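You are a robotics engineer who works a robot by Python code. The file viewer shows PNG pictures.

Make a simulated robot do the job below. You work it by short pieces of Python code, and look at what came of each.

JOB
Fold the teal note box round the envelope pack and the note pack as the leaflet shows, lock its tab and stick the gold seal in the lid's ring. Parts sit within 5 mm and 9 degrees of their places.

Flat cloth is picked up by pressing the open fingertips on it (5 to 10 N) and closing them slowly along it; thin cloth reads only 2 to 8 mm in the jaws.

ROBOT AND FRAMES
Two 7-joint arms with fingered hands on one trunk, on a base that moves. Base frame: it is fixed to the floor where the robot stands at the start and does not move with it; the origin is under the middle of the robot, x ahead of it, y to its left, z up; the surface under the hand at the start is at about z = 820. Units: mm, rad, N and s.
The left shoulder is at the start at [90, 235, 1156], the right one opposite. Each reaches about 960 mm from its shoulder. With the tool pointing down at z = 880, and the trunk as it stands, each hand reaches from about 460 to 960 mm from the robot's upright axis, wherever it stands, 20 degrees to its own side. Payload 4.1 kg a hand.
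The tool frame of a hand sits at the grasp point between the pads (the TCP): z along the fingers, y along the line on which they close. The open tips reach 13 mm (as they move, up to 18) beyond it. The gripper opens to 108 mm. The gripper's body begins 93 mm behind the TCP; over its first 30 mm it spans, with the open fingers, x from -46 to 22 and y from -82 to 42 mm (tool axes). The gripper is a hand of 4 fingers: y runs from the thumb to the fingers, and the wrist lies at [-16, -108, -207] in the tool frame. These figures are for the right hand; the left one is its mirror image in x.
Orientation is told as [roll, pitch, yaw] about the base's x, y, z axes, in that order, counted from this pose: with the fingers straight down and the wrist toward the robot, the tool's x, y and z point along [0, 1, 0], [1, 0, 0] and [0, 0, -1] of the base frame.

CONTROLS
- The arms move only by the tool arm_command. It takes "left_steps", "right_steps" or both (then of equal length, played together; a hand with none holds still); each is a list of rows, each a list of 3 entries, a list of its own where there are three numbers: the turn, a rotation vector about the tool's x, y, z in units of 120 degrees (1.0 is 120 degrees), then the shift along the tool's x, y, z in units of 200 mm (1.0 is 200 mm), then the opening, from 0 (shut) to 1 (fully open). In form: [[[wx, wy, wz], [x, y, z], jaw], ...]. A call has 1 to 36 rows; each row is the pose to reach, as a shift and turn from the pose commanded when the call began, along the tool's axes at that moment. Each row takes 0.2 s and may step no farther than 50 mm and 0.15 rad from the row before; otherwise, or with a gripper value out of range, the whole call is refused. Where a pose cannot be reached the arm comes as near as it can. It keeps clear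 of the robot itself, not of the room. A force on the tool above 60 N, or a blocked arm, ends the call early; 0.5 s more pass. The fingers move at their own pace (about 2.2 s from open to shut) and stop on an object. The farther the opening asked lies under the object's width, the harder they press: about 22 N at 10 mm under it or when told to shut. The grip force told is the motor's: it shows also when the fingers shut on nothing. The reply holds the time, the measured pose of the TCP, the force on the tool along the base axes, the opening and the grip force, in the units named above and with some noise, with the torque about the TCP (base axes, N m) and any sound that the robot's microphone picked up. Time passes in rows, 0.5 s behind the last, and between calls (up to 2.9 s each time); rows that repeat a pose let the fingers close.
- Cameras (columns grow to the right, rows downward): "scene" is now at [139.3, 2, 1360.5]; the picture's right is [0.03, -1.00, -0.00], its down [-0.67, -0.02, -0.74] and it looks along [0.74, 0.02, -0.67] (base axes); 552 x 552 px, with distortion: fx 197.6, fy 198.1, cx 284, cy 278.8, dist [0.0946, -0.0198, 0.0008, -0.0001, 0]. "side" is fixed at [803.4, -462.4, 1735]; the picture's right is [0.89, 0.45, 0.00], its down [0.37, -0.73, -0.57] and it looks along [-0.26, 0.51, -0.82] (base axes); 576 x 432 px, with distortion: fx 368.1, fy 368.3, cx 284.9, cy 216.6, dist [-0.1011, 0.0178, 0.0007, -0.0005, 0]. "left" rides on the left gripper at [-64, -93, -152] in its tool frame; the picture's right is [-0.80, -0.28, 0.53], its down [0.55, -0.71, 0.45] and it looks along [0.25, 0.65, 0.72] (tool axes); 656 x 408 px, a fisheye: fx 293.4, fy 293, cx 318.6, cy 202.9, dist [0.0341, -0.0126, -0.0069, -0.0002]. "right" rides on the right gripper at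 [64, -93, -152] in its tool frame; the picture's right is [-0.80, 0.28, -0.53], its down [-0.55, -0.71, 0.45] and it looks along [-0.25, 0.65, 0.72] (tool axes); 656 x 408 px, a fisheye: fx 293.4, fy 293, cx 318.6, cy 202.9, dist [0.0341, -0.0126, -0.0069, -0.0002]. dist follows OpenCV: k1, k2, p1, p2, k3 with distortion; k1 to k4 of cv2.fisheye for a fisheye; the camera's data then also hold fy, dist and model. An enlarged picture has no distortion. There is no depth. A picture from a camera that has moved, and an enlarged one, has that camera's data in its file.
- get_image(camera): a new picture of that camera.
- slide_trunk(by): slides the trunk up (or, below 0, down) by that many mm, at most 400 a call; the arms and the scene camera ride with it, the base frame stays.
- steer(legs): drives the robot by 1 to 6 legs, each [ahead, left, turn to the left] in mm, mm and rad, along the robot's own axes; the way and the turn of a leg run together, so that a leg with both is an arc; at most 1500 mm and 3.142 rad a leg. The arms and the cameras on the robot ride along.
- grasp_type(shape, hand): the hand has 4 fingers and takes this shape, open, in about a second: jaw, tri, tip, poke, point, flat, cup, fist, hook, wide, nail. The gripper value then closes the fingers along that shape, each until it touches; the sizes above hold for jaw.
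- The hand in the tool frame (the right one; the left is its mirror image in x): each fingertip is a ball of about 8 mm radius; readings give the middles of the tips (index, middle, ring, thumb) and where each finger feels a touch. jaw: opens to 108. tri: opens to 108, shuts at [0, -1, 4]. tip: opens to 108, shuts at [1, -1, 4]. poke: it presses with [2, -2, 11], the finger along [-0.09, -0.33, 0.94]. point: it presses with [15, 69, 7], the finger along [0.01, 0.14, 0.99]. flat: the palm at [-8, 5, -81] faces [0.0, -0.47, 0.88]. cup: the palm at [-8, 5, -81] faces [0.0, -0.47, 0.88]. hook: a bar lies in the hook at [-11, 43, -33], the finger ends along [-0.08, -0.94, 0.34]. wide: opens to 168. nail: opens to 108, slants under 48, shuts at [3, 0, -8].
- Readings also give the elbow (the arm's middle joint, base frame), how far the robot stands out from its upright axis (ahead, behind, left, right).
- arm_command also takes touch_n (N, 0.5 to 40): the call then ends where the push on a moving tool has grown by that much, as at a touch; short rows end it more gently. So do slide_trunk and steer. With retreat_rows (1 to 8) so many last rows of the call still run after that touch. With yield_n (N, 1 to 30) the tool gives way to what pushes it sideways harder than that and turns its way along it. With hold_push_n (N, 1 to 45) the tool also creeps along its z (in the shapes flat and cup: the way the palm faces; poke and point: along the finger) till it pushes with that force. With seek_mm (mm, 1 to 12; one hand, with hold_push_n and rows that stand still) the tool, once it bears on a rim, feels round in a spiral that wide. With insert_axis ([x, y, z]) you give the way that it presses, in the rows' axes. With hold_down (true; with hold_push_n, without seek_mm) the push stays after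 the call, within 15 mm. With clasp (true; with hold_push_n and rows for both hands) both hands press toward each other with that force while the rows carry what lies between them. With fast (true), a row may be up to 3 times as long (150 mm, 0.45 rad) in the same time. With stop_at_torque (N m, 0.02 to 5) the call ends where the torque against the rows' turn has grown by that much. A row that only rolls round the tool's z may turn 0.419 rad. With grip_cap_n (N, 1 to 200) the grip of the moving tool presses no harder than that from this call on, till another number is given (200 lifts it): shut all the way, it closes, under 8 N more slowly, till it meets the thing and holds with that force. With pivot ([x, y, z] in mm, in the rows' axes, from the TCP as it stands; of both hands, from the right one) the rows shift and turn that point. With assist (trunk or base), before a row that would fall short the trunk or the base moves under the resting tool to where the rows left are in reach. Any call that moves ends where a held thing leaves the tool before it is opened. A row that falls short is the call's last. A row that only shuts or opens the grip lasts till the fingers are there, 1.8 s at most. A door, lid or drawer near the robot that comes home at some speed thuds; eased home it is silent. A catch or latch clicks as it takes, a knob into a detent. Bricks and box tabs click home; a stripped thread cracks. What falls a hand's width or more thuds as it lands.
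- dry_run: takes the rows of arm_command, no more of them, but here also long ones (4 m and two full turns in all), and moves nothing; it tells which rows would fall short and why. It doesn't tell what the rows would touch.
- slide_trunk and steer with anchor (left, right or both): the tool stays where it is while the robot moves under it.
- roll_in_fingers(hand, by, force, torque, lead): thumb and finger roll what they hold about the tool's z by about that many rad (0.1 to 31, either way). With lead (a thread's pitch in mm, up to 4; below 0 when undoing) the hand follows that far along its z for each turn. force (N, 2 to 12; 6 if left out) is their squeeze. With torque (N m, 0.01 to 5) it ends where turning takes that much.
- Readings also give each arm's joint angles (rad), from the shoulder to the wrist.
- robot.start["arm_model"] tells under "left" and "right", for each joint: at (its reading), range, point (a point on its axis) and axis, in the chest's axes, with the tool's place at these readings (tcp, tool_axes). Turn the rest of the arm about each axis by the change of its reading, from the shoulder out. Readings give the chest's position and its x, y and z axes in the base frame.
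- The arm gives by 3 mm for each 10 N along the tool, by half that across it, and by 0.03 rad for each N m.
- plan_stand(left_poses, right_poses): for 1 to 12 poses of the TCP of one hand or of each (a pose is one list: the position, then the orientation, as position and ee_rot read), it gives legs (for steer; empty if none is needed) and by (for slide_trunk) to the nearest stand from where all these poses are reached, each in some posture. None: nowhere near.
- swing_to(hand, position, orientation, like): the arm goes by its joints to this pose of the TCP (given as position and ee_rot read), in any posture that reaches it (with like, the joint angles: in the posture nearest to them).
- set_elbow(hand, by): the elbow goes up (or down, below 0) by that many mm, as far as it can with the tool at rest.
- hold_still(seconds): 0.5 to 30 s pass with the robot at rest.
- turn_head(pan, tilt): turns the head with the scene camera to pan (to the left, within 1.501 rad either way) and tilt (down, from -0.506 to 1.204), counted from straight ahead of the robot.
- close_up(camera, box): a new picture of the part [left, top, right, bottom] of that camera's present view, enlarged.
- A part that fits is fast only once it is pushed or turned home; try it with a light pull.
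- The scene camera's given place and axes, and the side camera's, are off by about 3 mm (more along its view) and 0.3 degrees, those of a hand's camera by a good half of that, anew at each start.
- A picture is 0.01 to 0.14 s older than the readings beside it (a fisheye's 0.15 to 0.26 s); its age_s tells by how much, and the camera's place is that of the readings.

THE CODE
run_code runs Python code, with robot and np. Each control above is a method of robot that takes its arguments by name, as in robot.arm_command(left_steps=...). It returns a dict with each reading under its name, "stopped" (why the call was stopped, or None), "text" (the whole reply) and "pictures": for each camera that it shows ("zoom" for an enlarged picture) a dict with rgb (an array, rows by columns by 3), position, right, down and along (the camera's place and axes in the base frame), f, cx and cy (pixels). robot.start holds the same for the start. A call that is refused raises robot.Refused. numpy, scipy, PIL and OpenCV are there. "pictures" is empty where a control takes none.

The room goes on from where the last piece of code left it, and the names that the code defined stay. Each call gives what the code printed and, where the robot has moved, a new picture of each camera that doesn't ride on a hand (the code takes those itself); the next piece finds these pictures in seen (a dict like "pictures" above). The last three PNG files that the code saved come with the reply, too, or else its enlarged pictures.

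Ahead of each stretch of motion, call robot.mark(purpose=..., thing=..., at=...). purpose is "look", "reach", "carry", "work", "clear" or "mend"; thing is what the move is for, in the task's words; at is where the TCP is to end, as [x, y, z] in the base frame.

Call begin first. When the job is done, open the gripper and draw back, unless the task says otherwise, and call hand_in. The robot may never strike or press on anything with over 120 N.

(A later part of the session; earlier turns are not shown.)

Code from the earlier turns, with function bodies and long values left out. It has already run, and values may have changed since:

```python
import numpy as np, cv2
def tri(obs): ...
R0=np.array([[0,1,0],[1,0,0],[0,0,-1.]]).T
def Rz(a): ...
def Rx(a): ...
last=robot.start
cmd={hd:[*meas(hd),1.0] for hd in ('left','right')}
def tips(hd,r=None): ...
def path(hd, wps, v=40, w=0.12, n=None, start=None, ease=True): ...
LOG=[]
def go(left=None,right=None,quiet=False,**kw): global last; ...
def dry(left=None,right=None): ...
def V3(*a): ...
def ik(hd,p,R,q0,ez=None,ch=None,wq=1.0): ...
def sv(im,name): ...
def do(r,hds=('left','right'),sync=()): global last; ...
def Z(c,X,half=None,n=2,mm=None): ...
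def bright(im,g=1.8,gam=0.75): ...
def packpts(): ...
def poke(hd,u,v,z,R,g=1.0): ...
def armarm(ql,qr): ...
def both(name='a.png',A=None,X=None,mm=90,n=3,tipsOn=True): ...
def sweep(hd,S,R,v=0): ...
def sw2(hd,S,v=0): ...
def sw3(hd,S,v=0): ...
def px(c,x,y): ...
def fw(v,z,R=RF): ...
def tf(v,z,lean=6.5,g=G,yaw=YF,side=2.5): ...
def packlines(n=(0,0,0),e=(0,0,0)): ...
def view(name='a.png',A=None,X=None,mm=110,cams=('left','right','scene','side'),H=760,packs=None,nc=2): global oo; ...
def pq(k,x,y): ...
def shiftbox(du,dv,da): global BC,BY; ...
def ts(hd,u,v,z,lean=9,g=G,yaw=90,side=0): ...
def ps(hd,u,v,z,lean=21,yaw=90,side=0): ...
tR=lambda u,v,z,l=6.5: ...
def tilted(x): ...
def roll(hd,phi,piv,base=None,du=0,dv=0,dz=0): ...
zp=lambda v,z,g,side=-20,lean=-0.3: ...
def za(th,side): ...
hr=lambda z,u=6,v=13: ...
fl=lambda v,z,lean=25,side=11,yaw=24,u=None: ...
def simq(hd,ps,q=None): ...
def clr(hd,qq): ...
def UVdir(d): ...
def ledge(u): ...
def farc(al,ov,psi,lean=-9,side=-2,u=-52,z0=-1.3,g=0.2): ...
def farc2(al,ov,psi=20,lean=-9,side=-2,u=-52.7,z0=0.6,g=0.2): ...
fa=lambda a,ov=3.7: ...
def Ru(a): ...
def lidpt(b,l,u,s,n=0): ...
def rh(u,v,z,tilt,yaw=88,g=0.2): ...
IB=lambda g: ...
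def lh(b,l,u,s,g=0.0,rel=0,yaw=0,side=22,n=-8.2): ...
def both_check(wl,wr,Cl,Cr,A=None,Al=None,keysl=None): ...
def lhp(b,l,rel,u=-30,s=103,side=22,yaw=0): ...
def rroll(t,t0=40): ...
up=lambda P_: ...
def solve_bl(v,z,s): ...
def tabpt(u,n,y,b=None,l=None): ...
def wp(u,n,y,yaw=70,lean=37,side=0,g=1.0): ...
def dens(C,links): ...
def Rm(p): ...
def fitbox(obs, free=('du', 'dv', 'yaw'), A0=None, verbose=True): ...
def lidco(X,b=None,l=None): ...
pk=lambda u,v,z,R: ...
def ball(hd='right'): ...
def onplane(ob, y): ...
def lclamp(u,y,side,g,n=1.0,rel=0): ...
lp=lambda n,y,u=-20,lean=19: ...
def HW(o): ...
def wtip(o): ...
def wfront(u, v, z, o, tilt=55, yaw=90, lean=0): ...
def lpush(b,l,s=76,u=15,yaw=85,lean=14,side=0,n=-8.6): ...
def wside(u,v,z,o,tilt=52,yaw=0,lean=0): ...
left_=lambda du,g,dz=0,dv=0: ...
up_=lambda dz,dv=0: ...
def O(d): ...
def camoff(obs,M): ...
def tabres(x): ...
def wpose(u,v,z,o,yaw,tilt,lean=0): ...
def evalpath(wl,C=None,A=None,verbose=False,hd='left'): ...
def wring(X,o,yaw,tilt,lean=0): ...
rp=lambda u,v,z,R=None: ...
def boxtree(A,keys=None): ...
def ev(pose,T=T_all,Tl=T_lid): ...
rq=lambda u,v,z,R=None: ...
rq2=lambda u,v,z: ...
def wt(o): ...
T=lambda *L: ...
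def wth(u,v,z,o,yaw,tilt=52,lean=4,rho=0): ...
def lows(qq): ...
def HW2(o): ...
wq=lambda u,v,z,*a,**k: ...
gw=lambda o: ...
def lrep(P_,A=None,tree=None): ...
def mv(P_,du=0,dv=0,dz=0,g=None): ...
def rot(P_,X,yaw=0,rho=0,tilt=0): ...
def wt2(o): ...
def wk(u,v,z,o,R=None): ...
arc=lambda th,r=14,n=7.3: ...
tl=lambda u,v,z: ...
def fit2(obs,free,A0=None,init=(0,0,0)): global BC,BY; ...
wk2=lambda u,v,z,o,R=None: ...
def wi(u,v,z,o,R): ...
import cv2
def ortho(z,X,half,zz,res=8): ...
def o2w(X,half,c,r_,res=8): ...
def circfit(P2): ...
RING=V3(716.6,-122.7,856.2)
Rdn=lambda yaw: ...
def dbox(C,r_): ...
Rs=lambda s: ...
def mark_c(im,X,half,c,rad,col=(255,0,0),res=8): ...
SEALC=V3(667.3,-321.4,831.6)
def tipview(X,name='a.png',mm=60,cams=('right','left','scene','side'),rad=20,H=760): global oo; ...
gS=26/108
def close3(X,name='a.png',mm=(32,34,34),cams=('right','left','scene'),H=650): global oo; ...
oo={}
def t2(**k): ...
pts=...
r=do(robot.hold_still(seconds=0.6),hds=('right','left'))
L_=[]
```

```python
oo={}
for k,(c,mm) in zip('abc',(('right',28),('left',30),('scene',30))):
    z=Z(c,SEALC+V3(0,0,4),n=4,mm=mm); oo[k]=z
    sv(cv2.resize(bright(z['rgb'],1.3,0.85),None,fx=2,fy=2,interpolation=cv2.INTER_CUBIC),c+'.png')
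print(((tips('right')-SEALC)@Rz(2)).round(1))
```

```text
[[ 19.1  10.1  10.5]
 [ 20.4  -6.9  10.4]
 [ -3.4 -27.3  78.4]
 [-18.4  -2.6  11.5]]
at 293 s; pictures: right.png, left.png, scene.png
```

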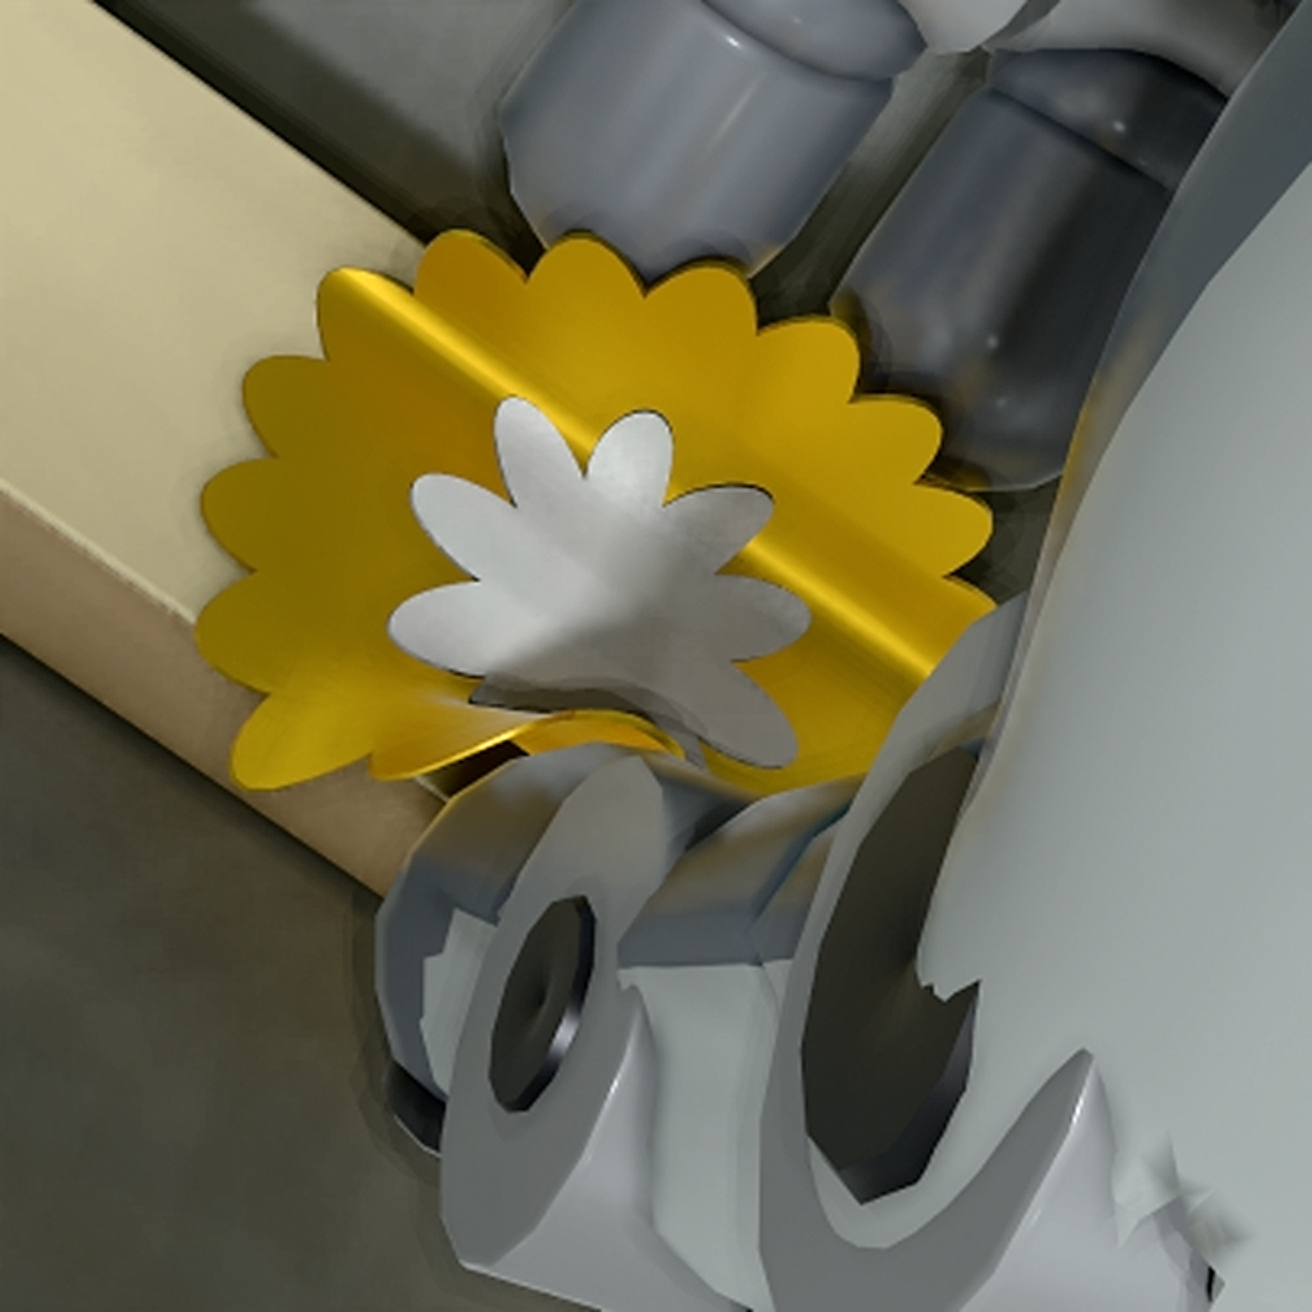

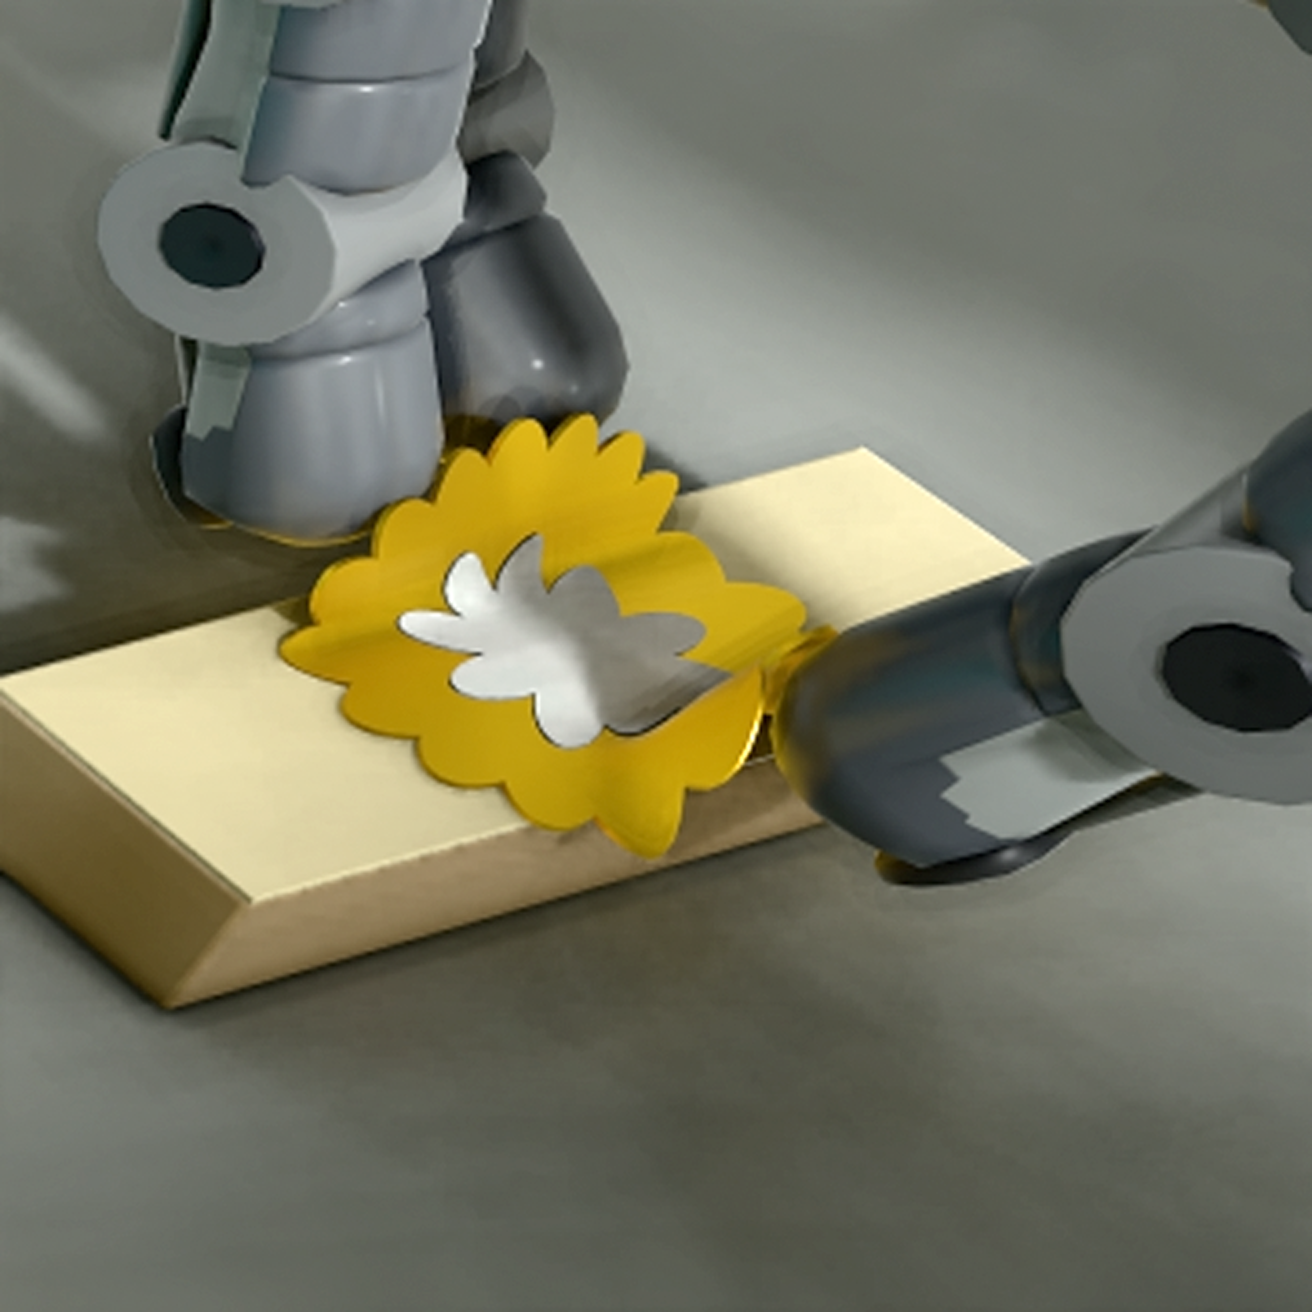

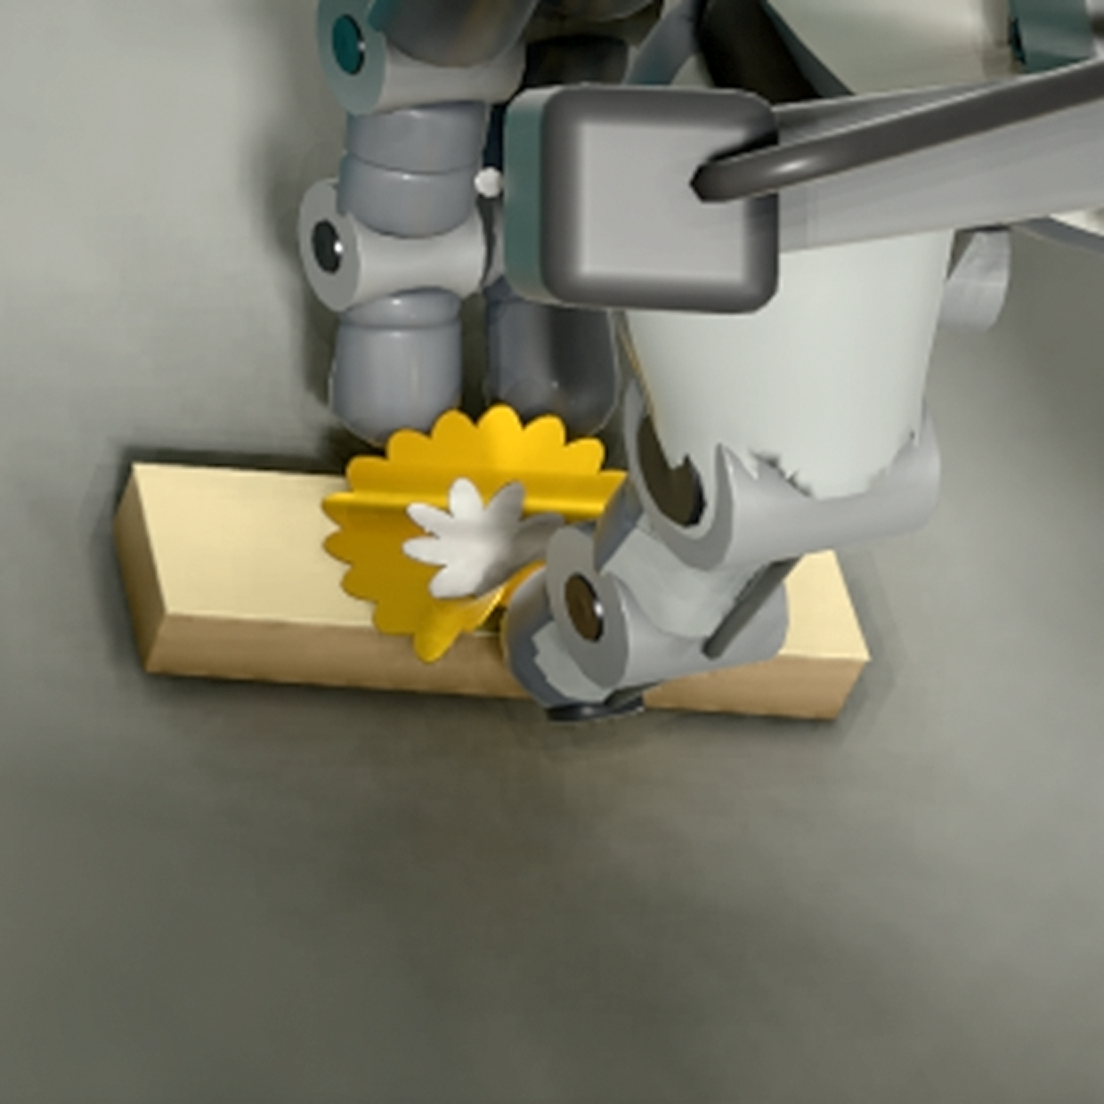

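```python
RS=lambda lam,yaw=2: Rz(yaw)@R0@Rx(-lam)
thb=lambda o: V3(1-1.8*min(o,25)/25,-(o/2+8.0),2.7)
ERR=V3(0.8,-0.3,1.3)
def SP(Tx,Ty,Tz,lam,o,g=None):
    R=RS(lam); return (SEALC+Rz(2)@V3(Tx,Ty,Tz)-R@thb(o)-ERR,R,o/108 if g is None else g)
w1=[SP(-18.9,-1.5,10.3,9,26),SP(-19.2,-0.5,8.2,18,26)]
w2=[SP(-18.8,0,7,18,13),SP(-17,0.3,5.8,15,1)]
q=np.array(last['right_joint angles'])
for p,R,g in w1+w2+[(w2[-1][0]+V3(10,0,45),RS(15),0),(RING+V3(0,0,45),RS(25,-12),0),(RING+V3(-7,0,13),RS(-5,-12),0)]:
    q,e,J=ik('right',p,R,q,wq=0.5); print(p.round(1),q.round(2),round(e,1),clr('right',q))
dry(right=path('right',w1+w2+[(w2[-1][0]+V3(10,0,45),RS(15),0),(RING+V3(0,0,45),RS(25,-12),0),(RING+V3(-7,0,13),RS(-5,-12),0)]))
```

```text
[ 667.9 -321.8  846.6] [ 1.13  1.34 -1.68  2.38  0.23 -1.16  1.83] 0.0 (387, 91, 262)
[ 666.4 -320.8  847.6] [ 1.04  1.33 -1.68  2.39 -0.04 -1.23  1.91] 0.0 (391, 87, 283)
[ 660.7 -321.4  844.3] [ 1.03  1.33 -1.69  2.4  -0.06 -1.24  1.92] 0.0 (393, 84, 289)
[ 657.  -322.1  840.9] [ 1.05  1.33 -1.69  2.41  0.01 -1.23  1.9 ] 0.0 (393, 82, 286)
[ 667.  -322.1  885.9] [ 1.14  1.38 -1.65  2.45  0.15 -1.22  1.85] 0.0 (397, 127, 276)
[ 716.6 -122.7  901.2] [ 1.29  0.66 -1.59  2.16  0.29 -1.89  2.06] 0.0 (167, 121, 248)
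[ 709.6 -122.7  869.2] [ 1.25  0.71 -1.33  2.05  0.82 -1.67  1.86] 0.0 (165, 117, 193)
every row is in reach
right fingertips at the last pose, as now bent (base frame): [[731.0, -118.0, 864.0], [728.0, -136.0, 864.0], [704.0, -149.0, 934.0], [691.0, -120.0, 868.0]]
at 293 s; pictures: scene, side
```

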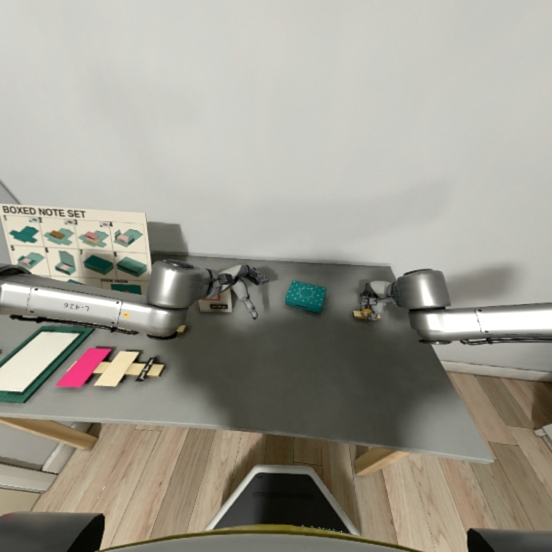

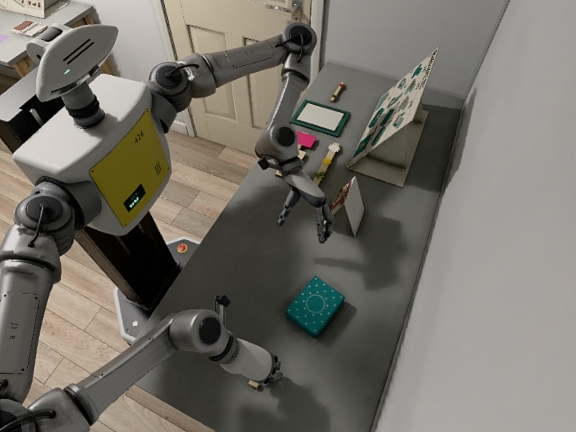

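```python
w1=[SP(-18.9,-1.5,10.3,9,25,gS),SP(-19.2,-0.5,8.2,18,25,gS)]
robot.mark(purpose='mend',thing='gold seal',at=w1[-1][0].round(1).tolist())
r=go(right=path('right',w1,v=5,w=0.06))
print(((tips('right')-SEALC)@Rz(2)).round(1))
close3(SEALC+V3(0,0,5))
```

```text
t 294.9 stopped: stopped in row 6 (right hand): the held thing left the tool; the commanded pose is now the measured one
right p [668.0, -321.6, 849.0] rpy [-0.5 -9.9  2.1] F [0.2, -0.1, -0.3] open 25.5 grip 0.0 elb [428.2, -649.4, 1144.1]
   tips [[8.5, 20.7, 4.1], [-9.3, 20.2, 3.9], [-26.6, -7.2, -60.0], [-1.6, -21.7, 2.7]] err [0. 0. 0.] 0.0 q [1.119, 1.342, -1.669, 2.403, 0.202, -1.192, 1.827]
  > right joints allow a turn about the tool's z of: [1.396, -1.396]
  > stopped in row 6 (right hand): the held thing left the tool; the commanded pose is now the measured one
[[ 21.8   8.3  16.8]
 [ 21.3  -9.5  17.1]
 [-16.7 -26.3  75.5]
 [-20.2  -1.9  11. ]]
at 295 s; pictures: scene, side, a.png
```

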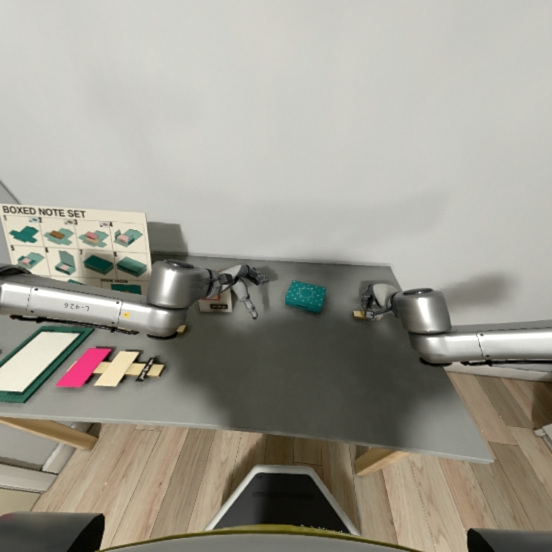

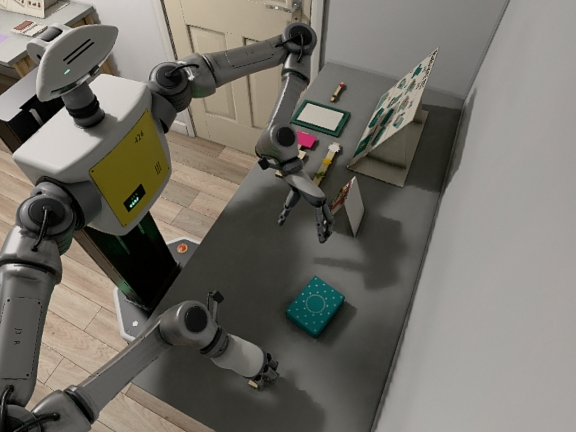

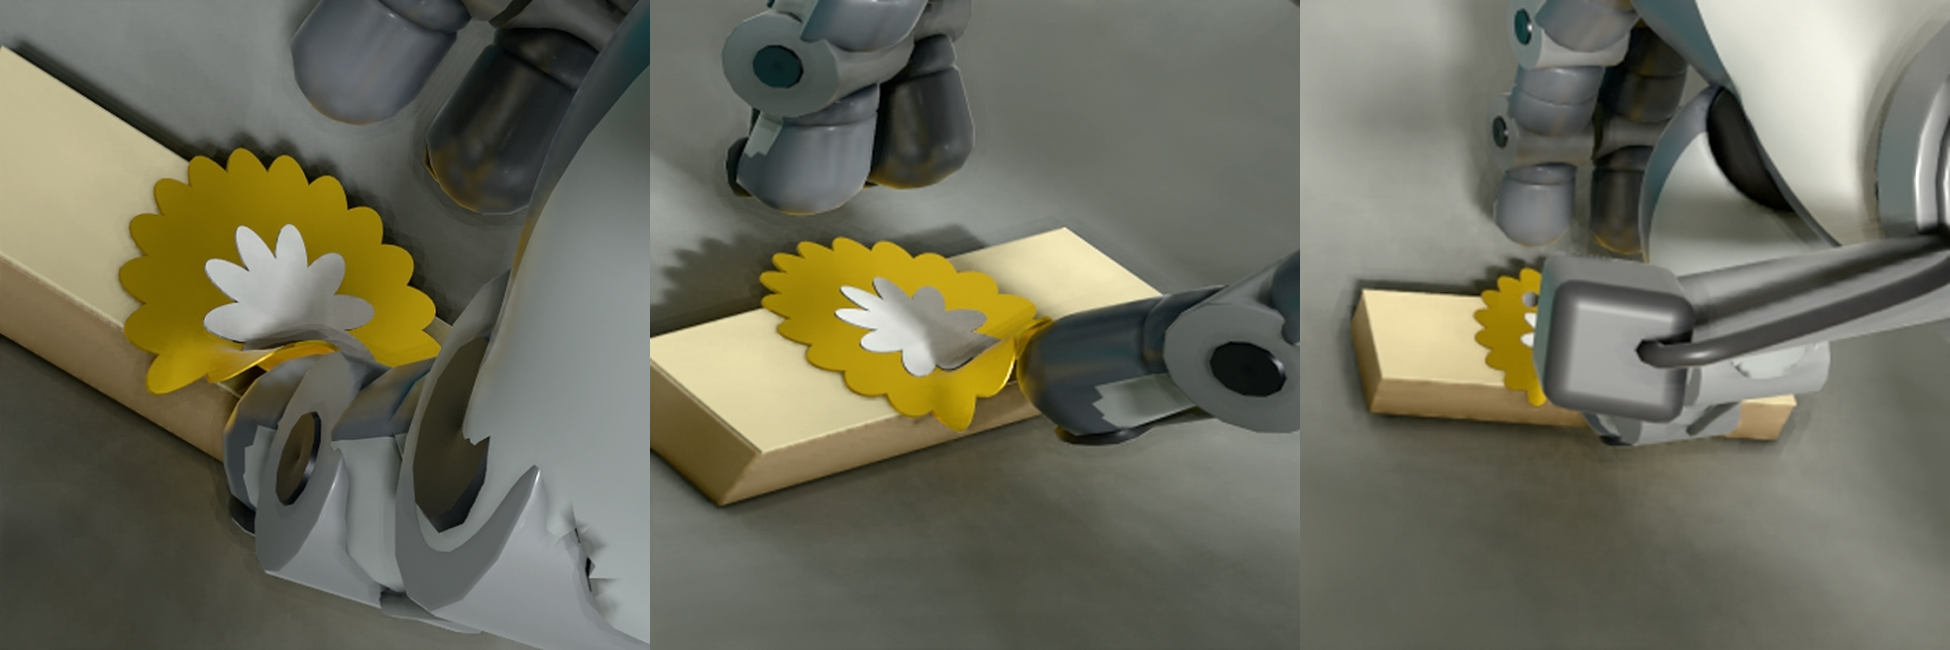

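```python
ERR=V3(0.6,-0.3,1.2)
w2=[SP(-19.8,-0.6,8.8,14,18),SP(-19.0,0,7.3,15.5,8),SP(-18.0,0.4,6.3,15,0)]
robot.mark(purpose='reach',thing='gold seal',at=w2[-1][0].round(1).tolist())
pp=path('right',w2,n=8)
r=go(right=pp+[pp[-1]]*2,grip_cap_n=8)
print(((tips('right')-SEALC)@Rz(2)).round(1))
close3(SEALC+V3(-4,0,6),cams=('right','left'),mm=(32,34),H=900)
```

```text
t 297.4 stopped: None
right p [656.1, -324.3, 843.1] rpy [  0.5 -15.5   1.9] F [1.4, -0.8, 4.6] open 1.9 grip 8.2 elb [416.7, -658.2, 1124.4]
   tips [[8.9, 5.1, 3.9], [-9.0, 7.2, 3.1], [-27.1, -5.1, -69.9], [1.9, -5.0, 2.1]] err [ 0.3 -2.2  1.7] 0.73 q [1.023, 1.342, -1.67, 2.423, -0.003, -1.234, 1.899]
  > left_mean force: [-0.05, -0.25, -0.16]
  > right_mean force: [1.61, -0.06, 4.06]
  > right_touch: [[11.2, 7.4, 10.7], [-6.9, 3.2, 4.1], -, [1.2, 0.0, 2.9]]
  > right joints allow a turn about the tool's z of: [1.222, -6.109]
[[ -5.3   6.4   9.2]
 [ -3.5 -11.5  10.4]
 [-34.9 -30.2  77.2]
 [-15.6  -0.6   8.2]]
at 297 s; pictures: scene, side, a.png
```

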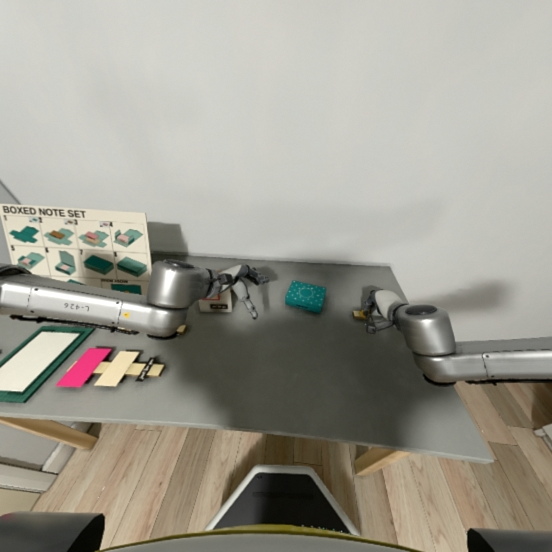

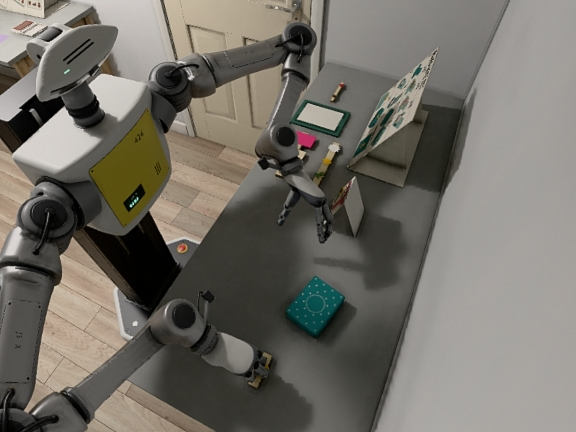

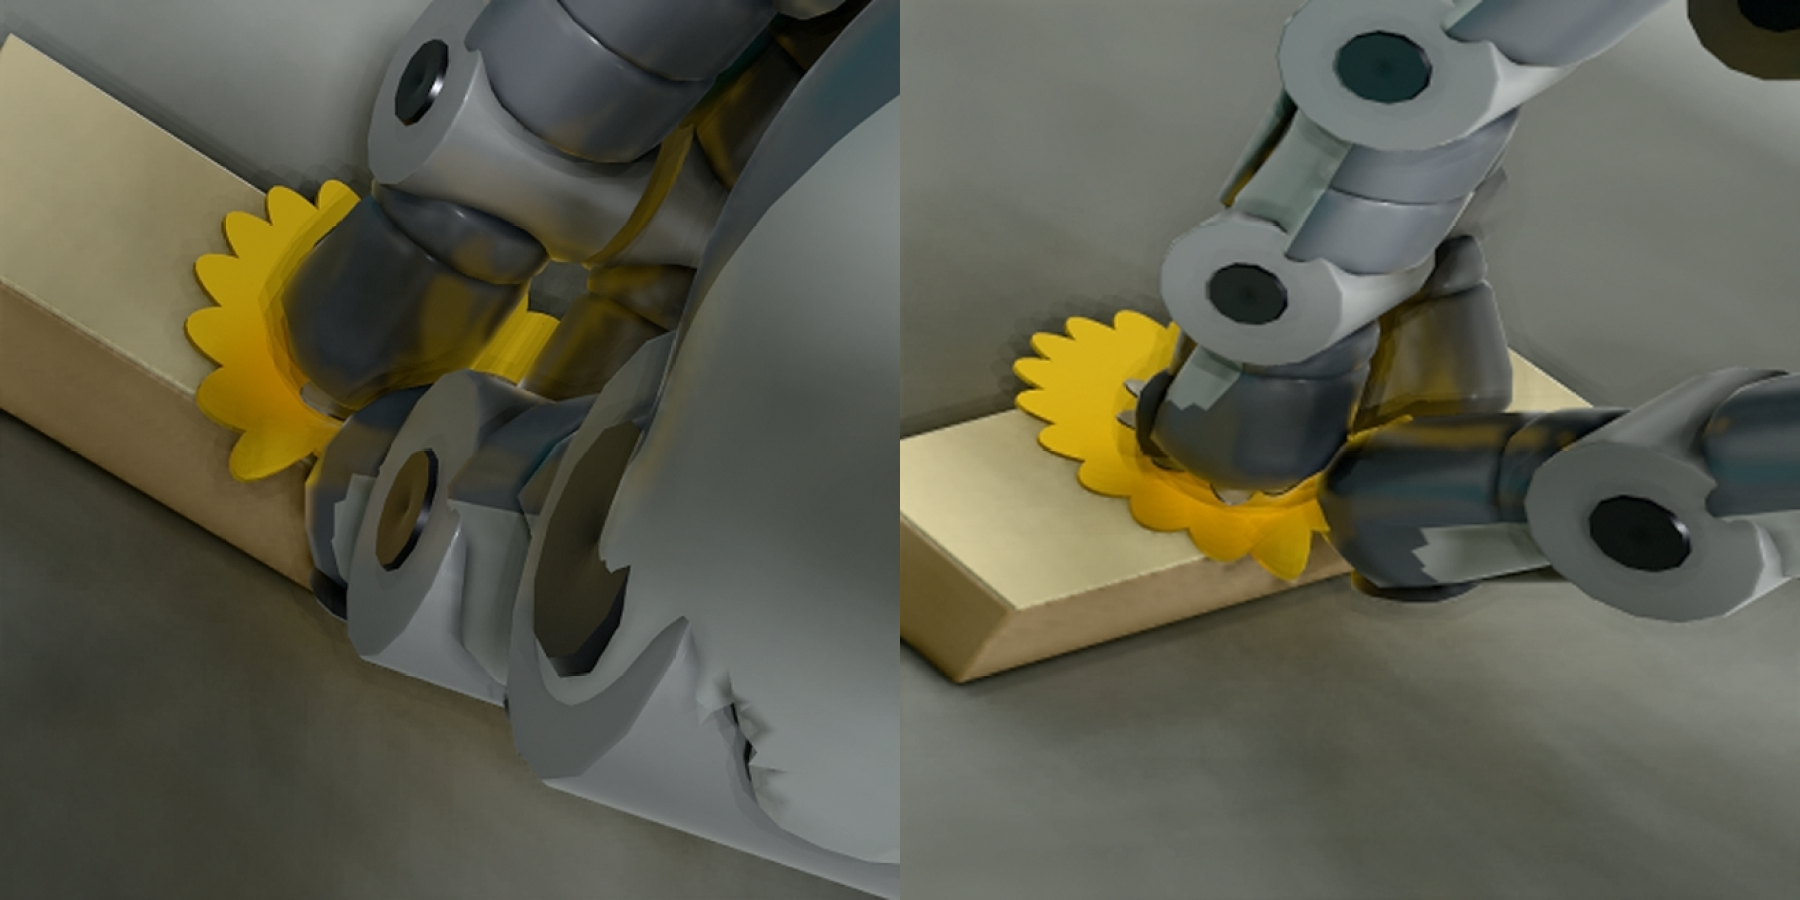

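```python
P4,R4=cmd['right'][0].copy(),cmd['right'][1].copy()
robot.mark(purpose='work',thing='gold seal',at=(P4+V3(2,0.5,9)).round(1).tolist())
r=go(right=[(P4+V3(dx,dx/4,dz),R4,0) for dx,dz in ((0.2,1.5),(0.4,3.3),(0.8,5.2),(1.3,7.1),(2,9))],grip_cap_n=8)
print(((tips('right')-SEALC)@Rz(2)).round(1))
close3(SEALC+V3(-2,0,8),cams=('right','left'),mm=(32,34),H=900)
```

```text
t 298.9 stopped: None
right p [658.5, -322.6, 847.3] rpy [  0.3 -15.    1.8] F [0.2, -0.8, -7.4] open 0.0 grip 8.1 elb [417.7, -656.5, 1129.6]
   tips [[8.4, 4.3, 3.6], [-8.8, 4.7, 2.8], [-26.7, -5.0, -71.9], [1.4, -6.5, 3.3]] err [ 0.7 -1.  -3.1] 0.34 q [1.035, 1.347, -1.662, 2.431, 0.024, -1.234, 1.887]
  > right_touch: [[8.3, 1.1, 3.3], [-4.7, 1.2, 2.9], -, [0.9, -1.0, 5.3]]
  > right joints allow a turn about the tool's z of: [1.222, -6.109]
[[ -3.7   7.5  13.4]
 [ -3.6  -9.7  14.2]
 [-32.3 -28.   83.7]
 [-14.3   0.5  10.8]]
at 299 s; pictures: scene, side, a.png
```

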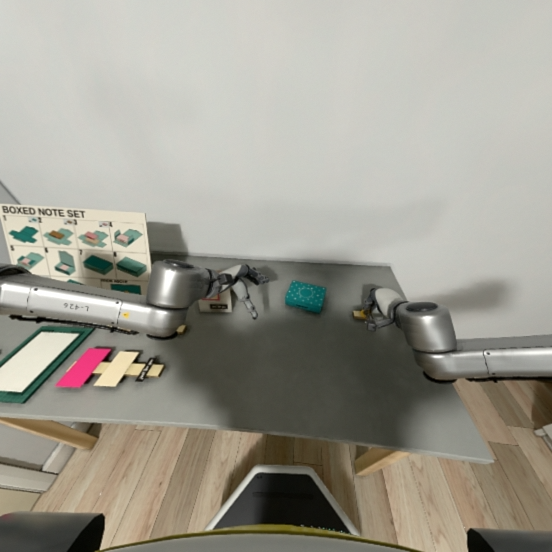

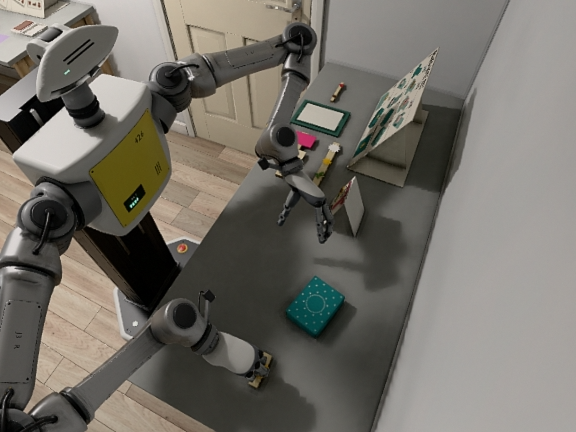

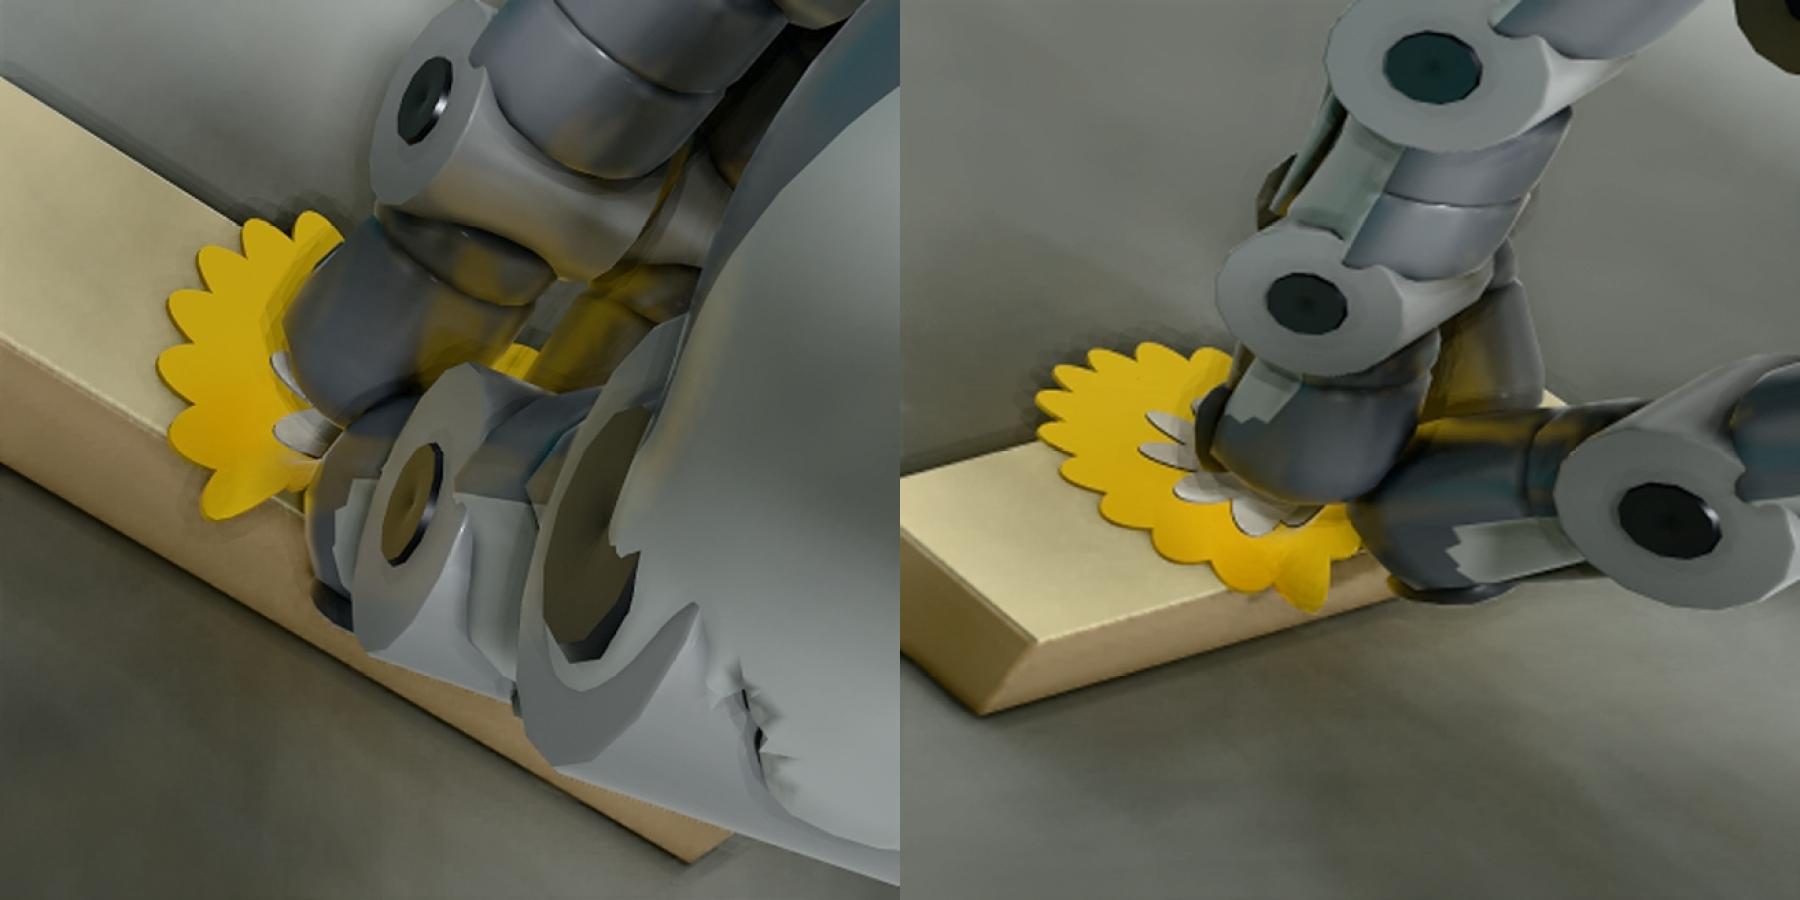

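```python
P5=cmd['right'][0].copy()
robot.mark(purpose='work',thing='gold seal',at=(P5+V3(3,0,4)).round(1).tolist())
r=go(right=[(P5+V3(dx,0,dz),R4,0) for dx,dz in ((0,0),(0.4,0.5),(1.2,1.6),(2.1,2.8),(3,4))],grip_cap_n=20)
print(((tips('right')-SEALC)@Rz(2)).round(1))
close3(SEALC+V3(-2,0,8),cams=('right','left'),mm=(32,34),H=900)
```

```text
t 300.4 stopped: None
right p [660.8, -323.9, 852.7] rpy [  0.5 -15.1   1.9] F [-0.3, -2.0, -3.2] open 0.0 grip 4.9 elb [414.5, -655.7, 1131.2]
   tips [[9.2, 2.0, 3.8], [-9.9, -3.9, 0.0], [-26.7, -5.1, -70.2], [2.2, -3.0, 2.4]] err [ 0.  -2.3 -1.7] 0.47 q [1.044, 1.353, -1.655, 2.433, 0.042, -1.229, 1.878]
  > right joints allow a turn about the tool's z of: [1.222, -6.109]
[[ -3.7   7.   18. ]
 [-10.3 -12.2  20. ]
 [-29.8 -29.5  87.3]
 [ -8.9  -0.1  18. ]]
at 300 s; pictures: scene, side, a.png
```

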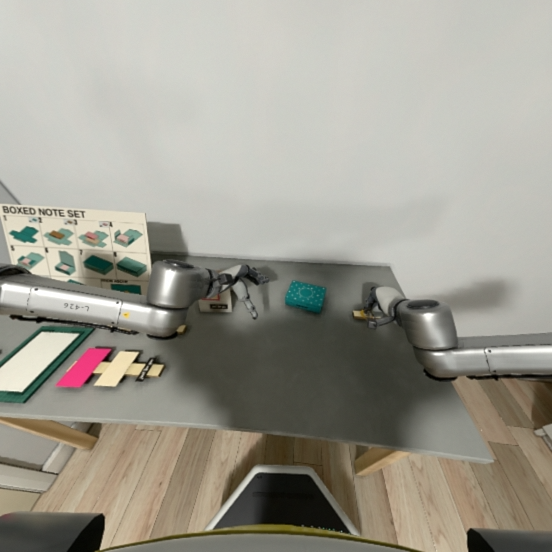

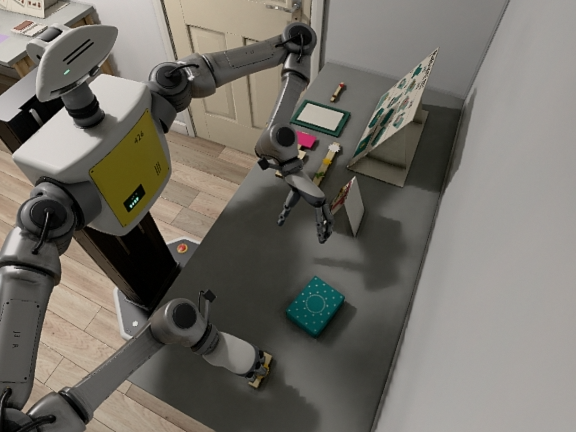

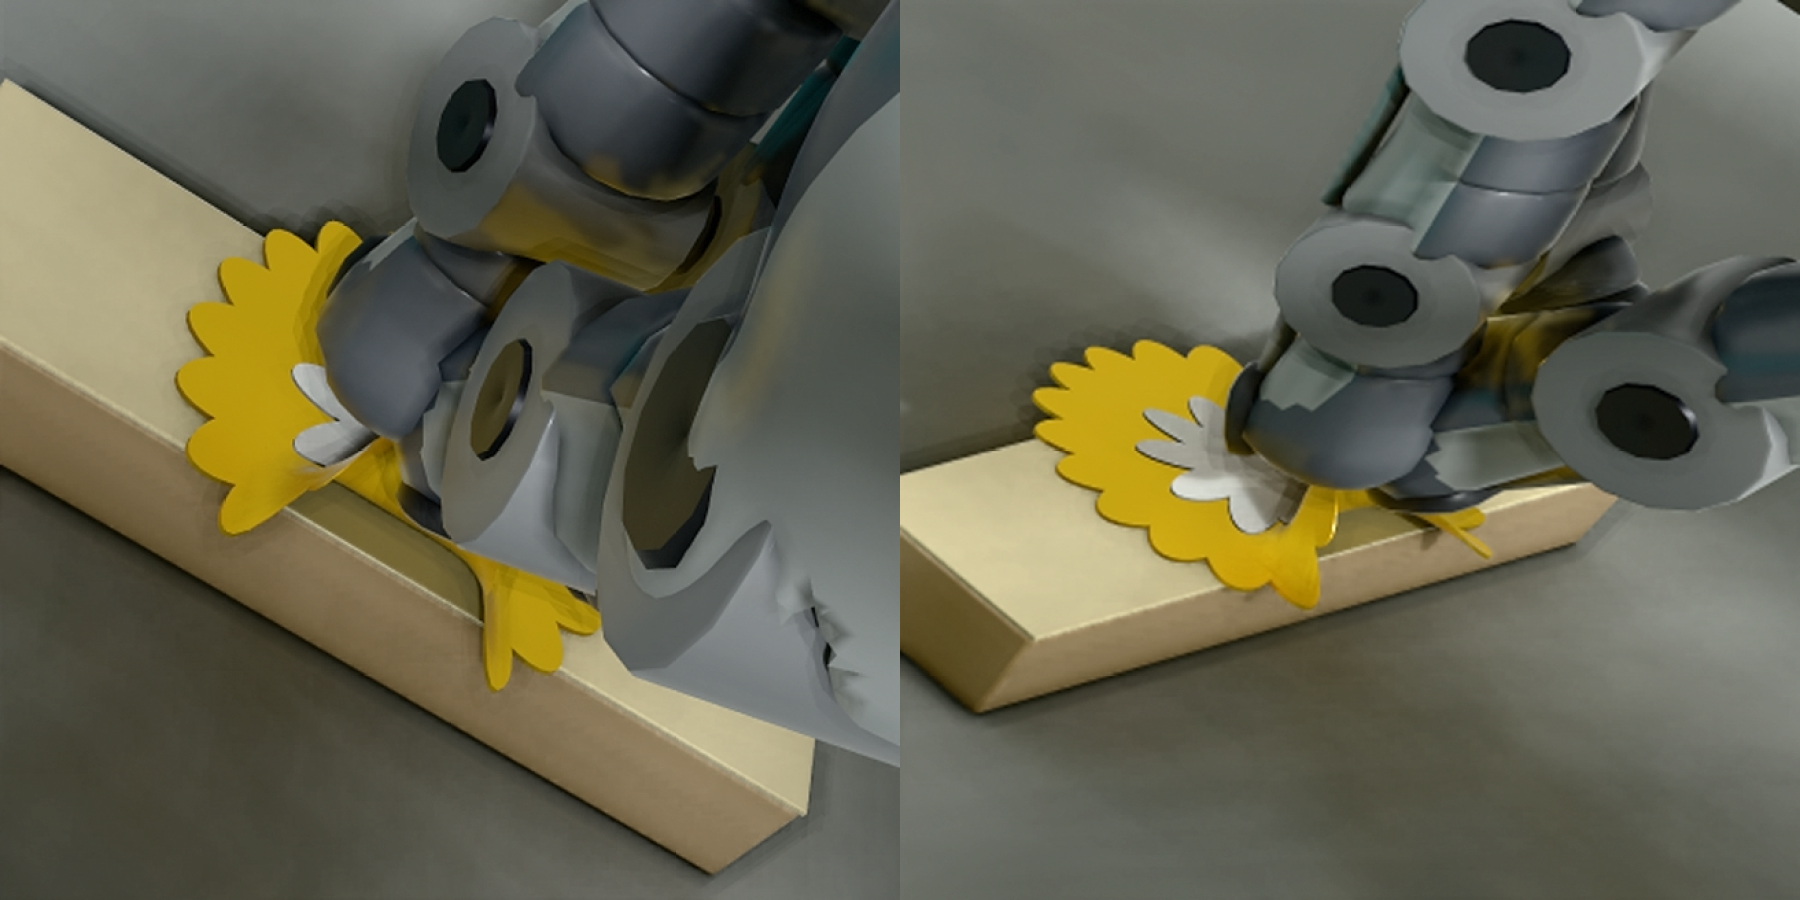

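```python
r1=robot.close_up(camera='side',box=[345,100,409,148]); sv(bright(cv2.resize(r1['pictures']['zoom']['rgb'],None,fx=2,fy=2,interpolation=cv2.INTER_CUBIC),1.3,0.85),'a.png')
z=Z('right',SEALC+V3(-8,0,4),n=4,mm=22); sv(cv2.resize(bright(z['rgb'],1.5,0.8),None,fx=2,fy=2,interpolation=cv2.INTER_CUBIC),'b.png')
z=Z('left',SEALC+V3(-8,0,4),n=4,mm=24); sv(cv2.resize(bright(z['rgb'],1.5,0.8),None,fx=2,fy=2,interpolation=cv2.INTER_CUBIC),'c.png')
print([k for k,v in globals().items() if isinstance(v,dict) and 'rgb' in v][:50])
```

```text
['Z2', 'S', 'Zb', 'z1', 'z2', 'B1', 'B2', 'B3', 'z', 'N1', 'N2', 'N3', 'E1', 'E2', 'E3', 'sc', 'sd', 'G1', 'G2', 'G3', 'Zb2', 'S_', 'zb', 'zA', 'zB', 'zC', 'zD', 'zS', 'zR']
at 300 s; pictures: a.png, b.png, c.png
```

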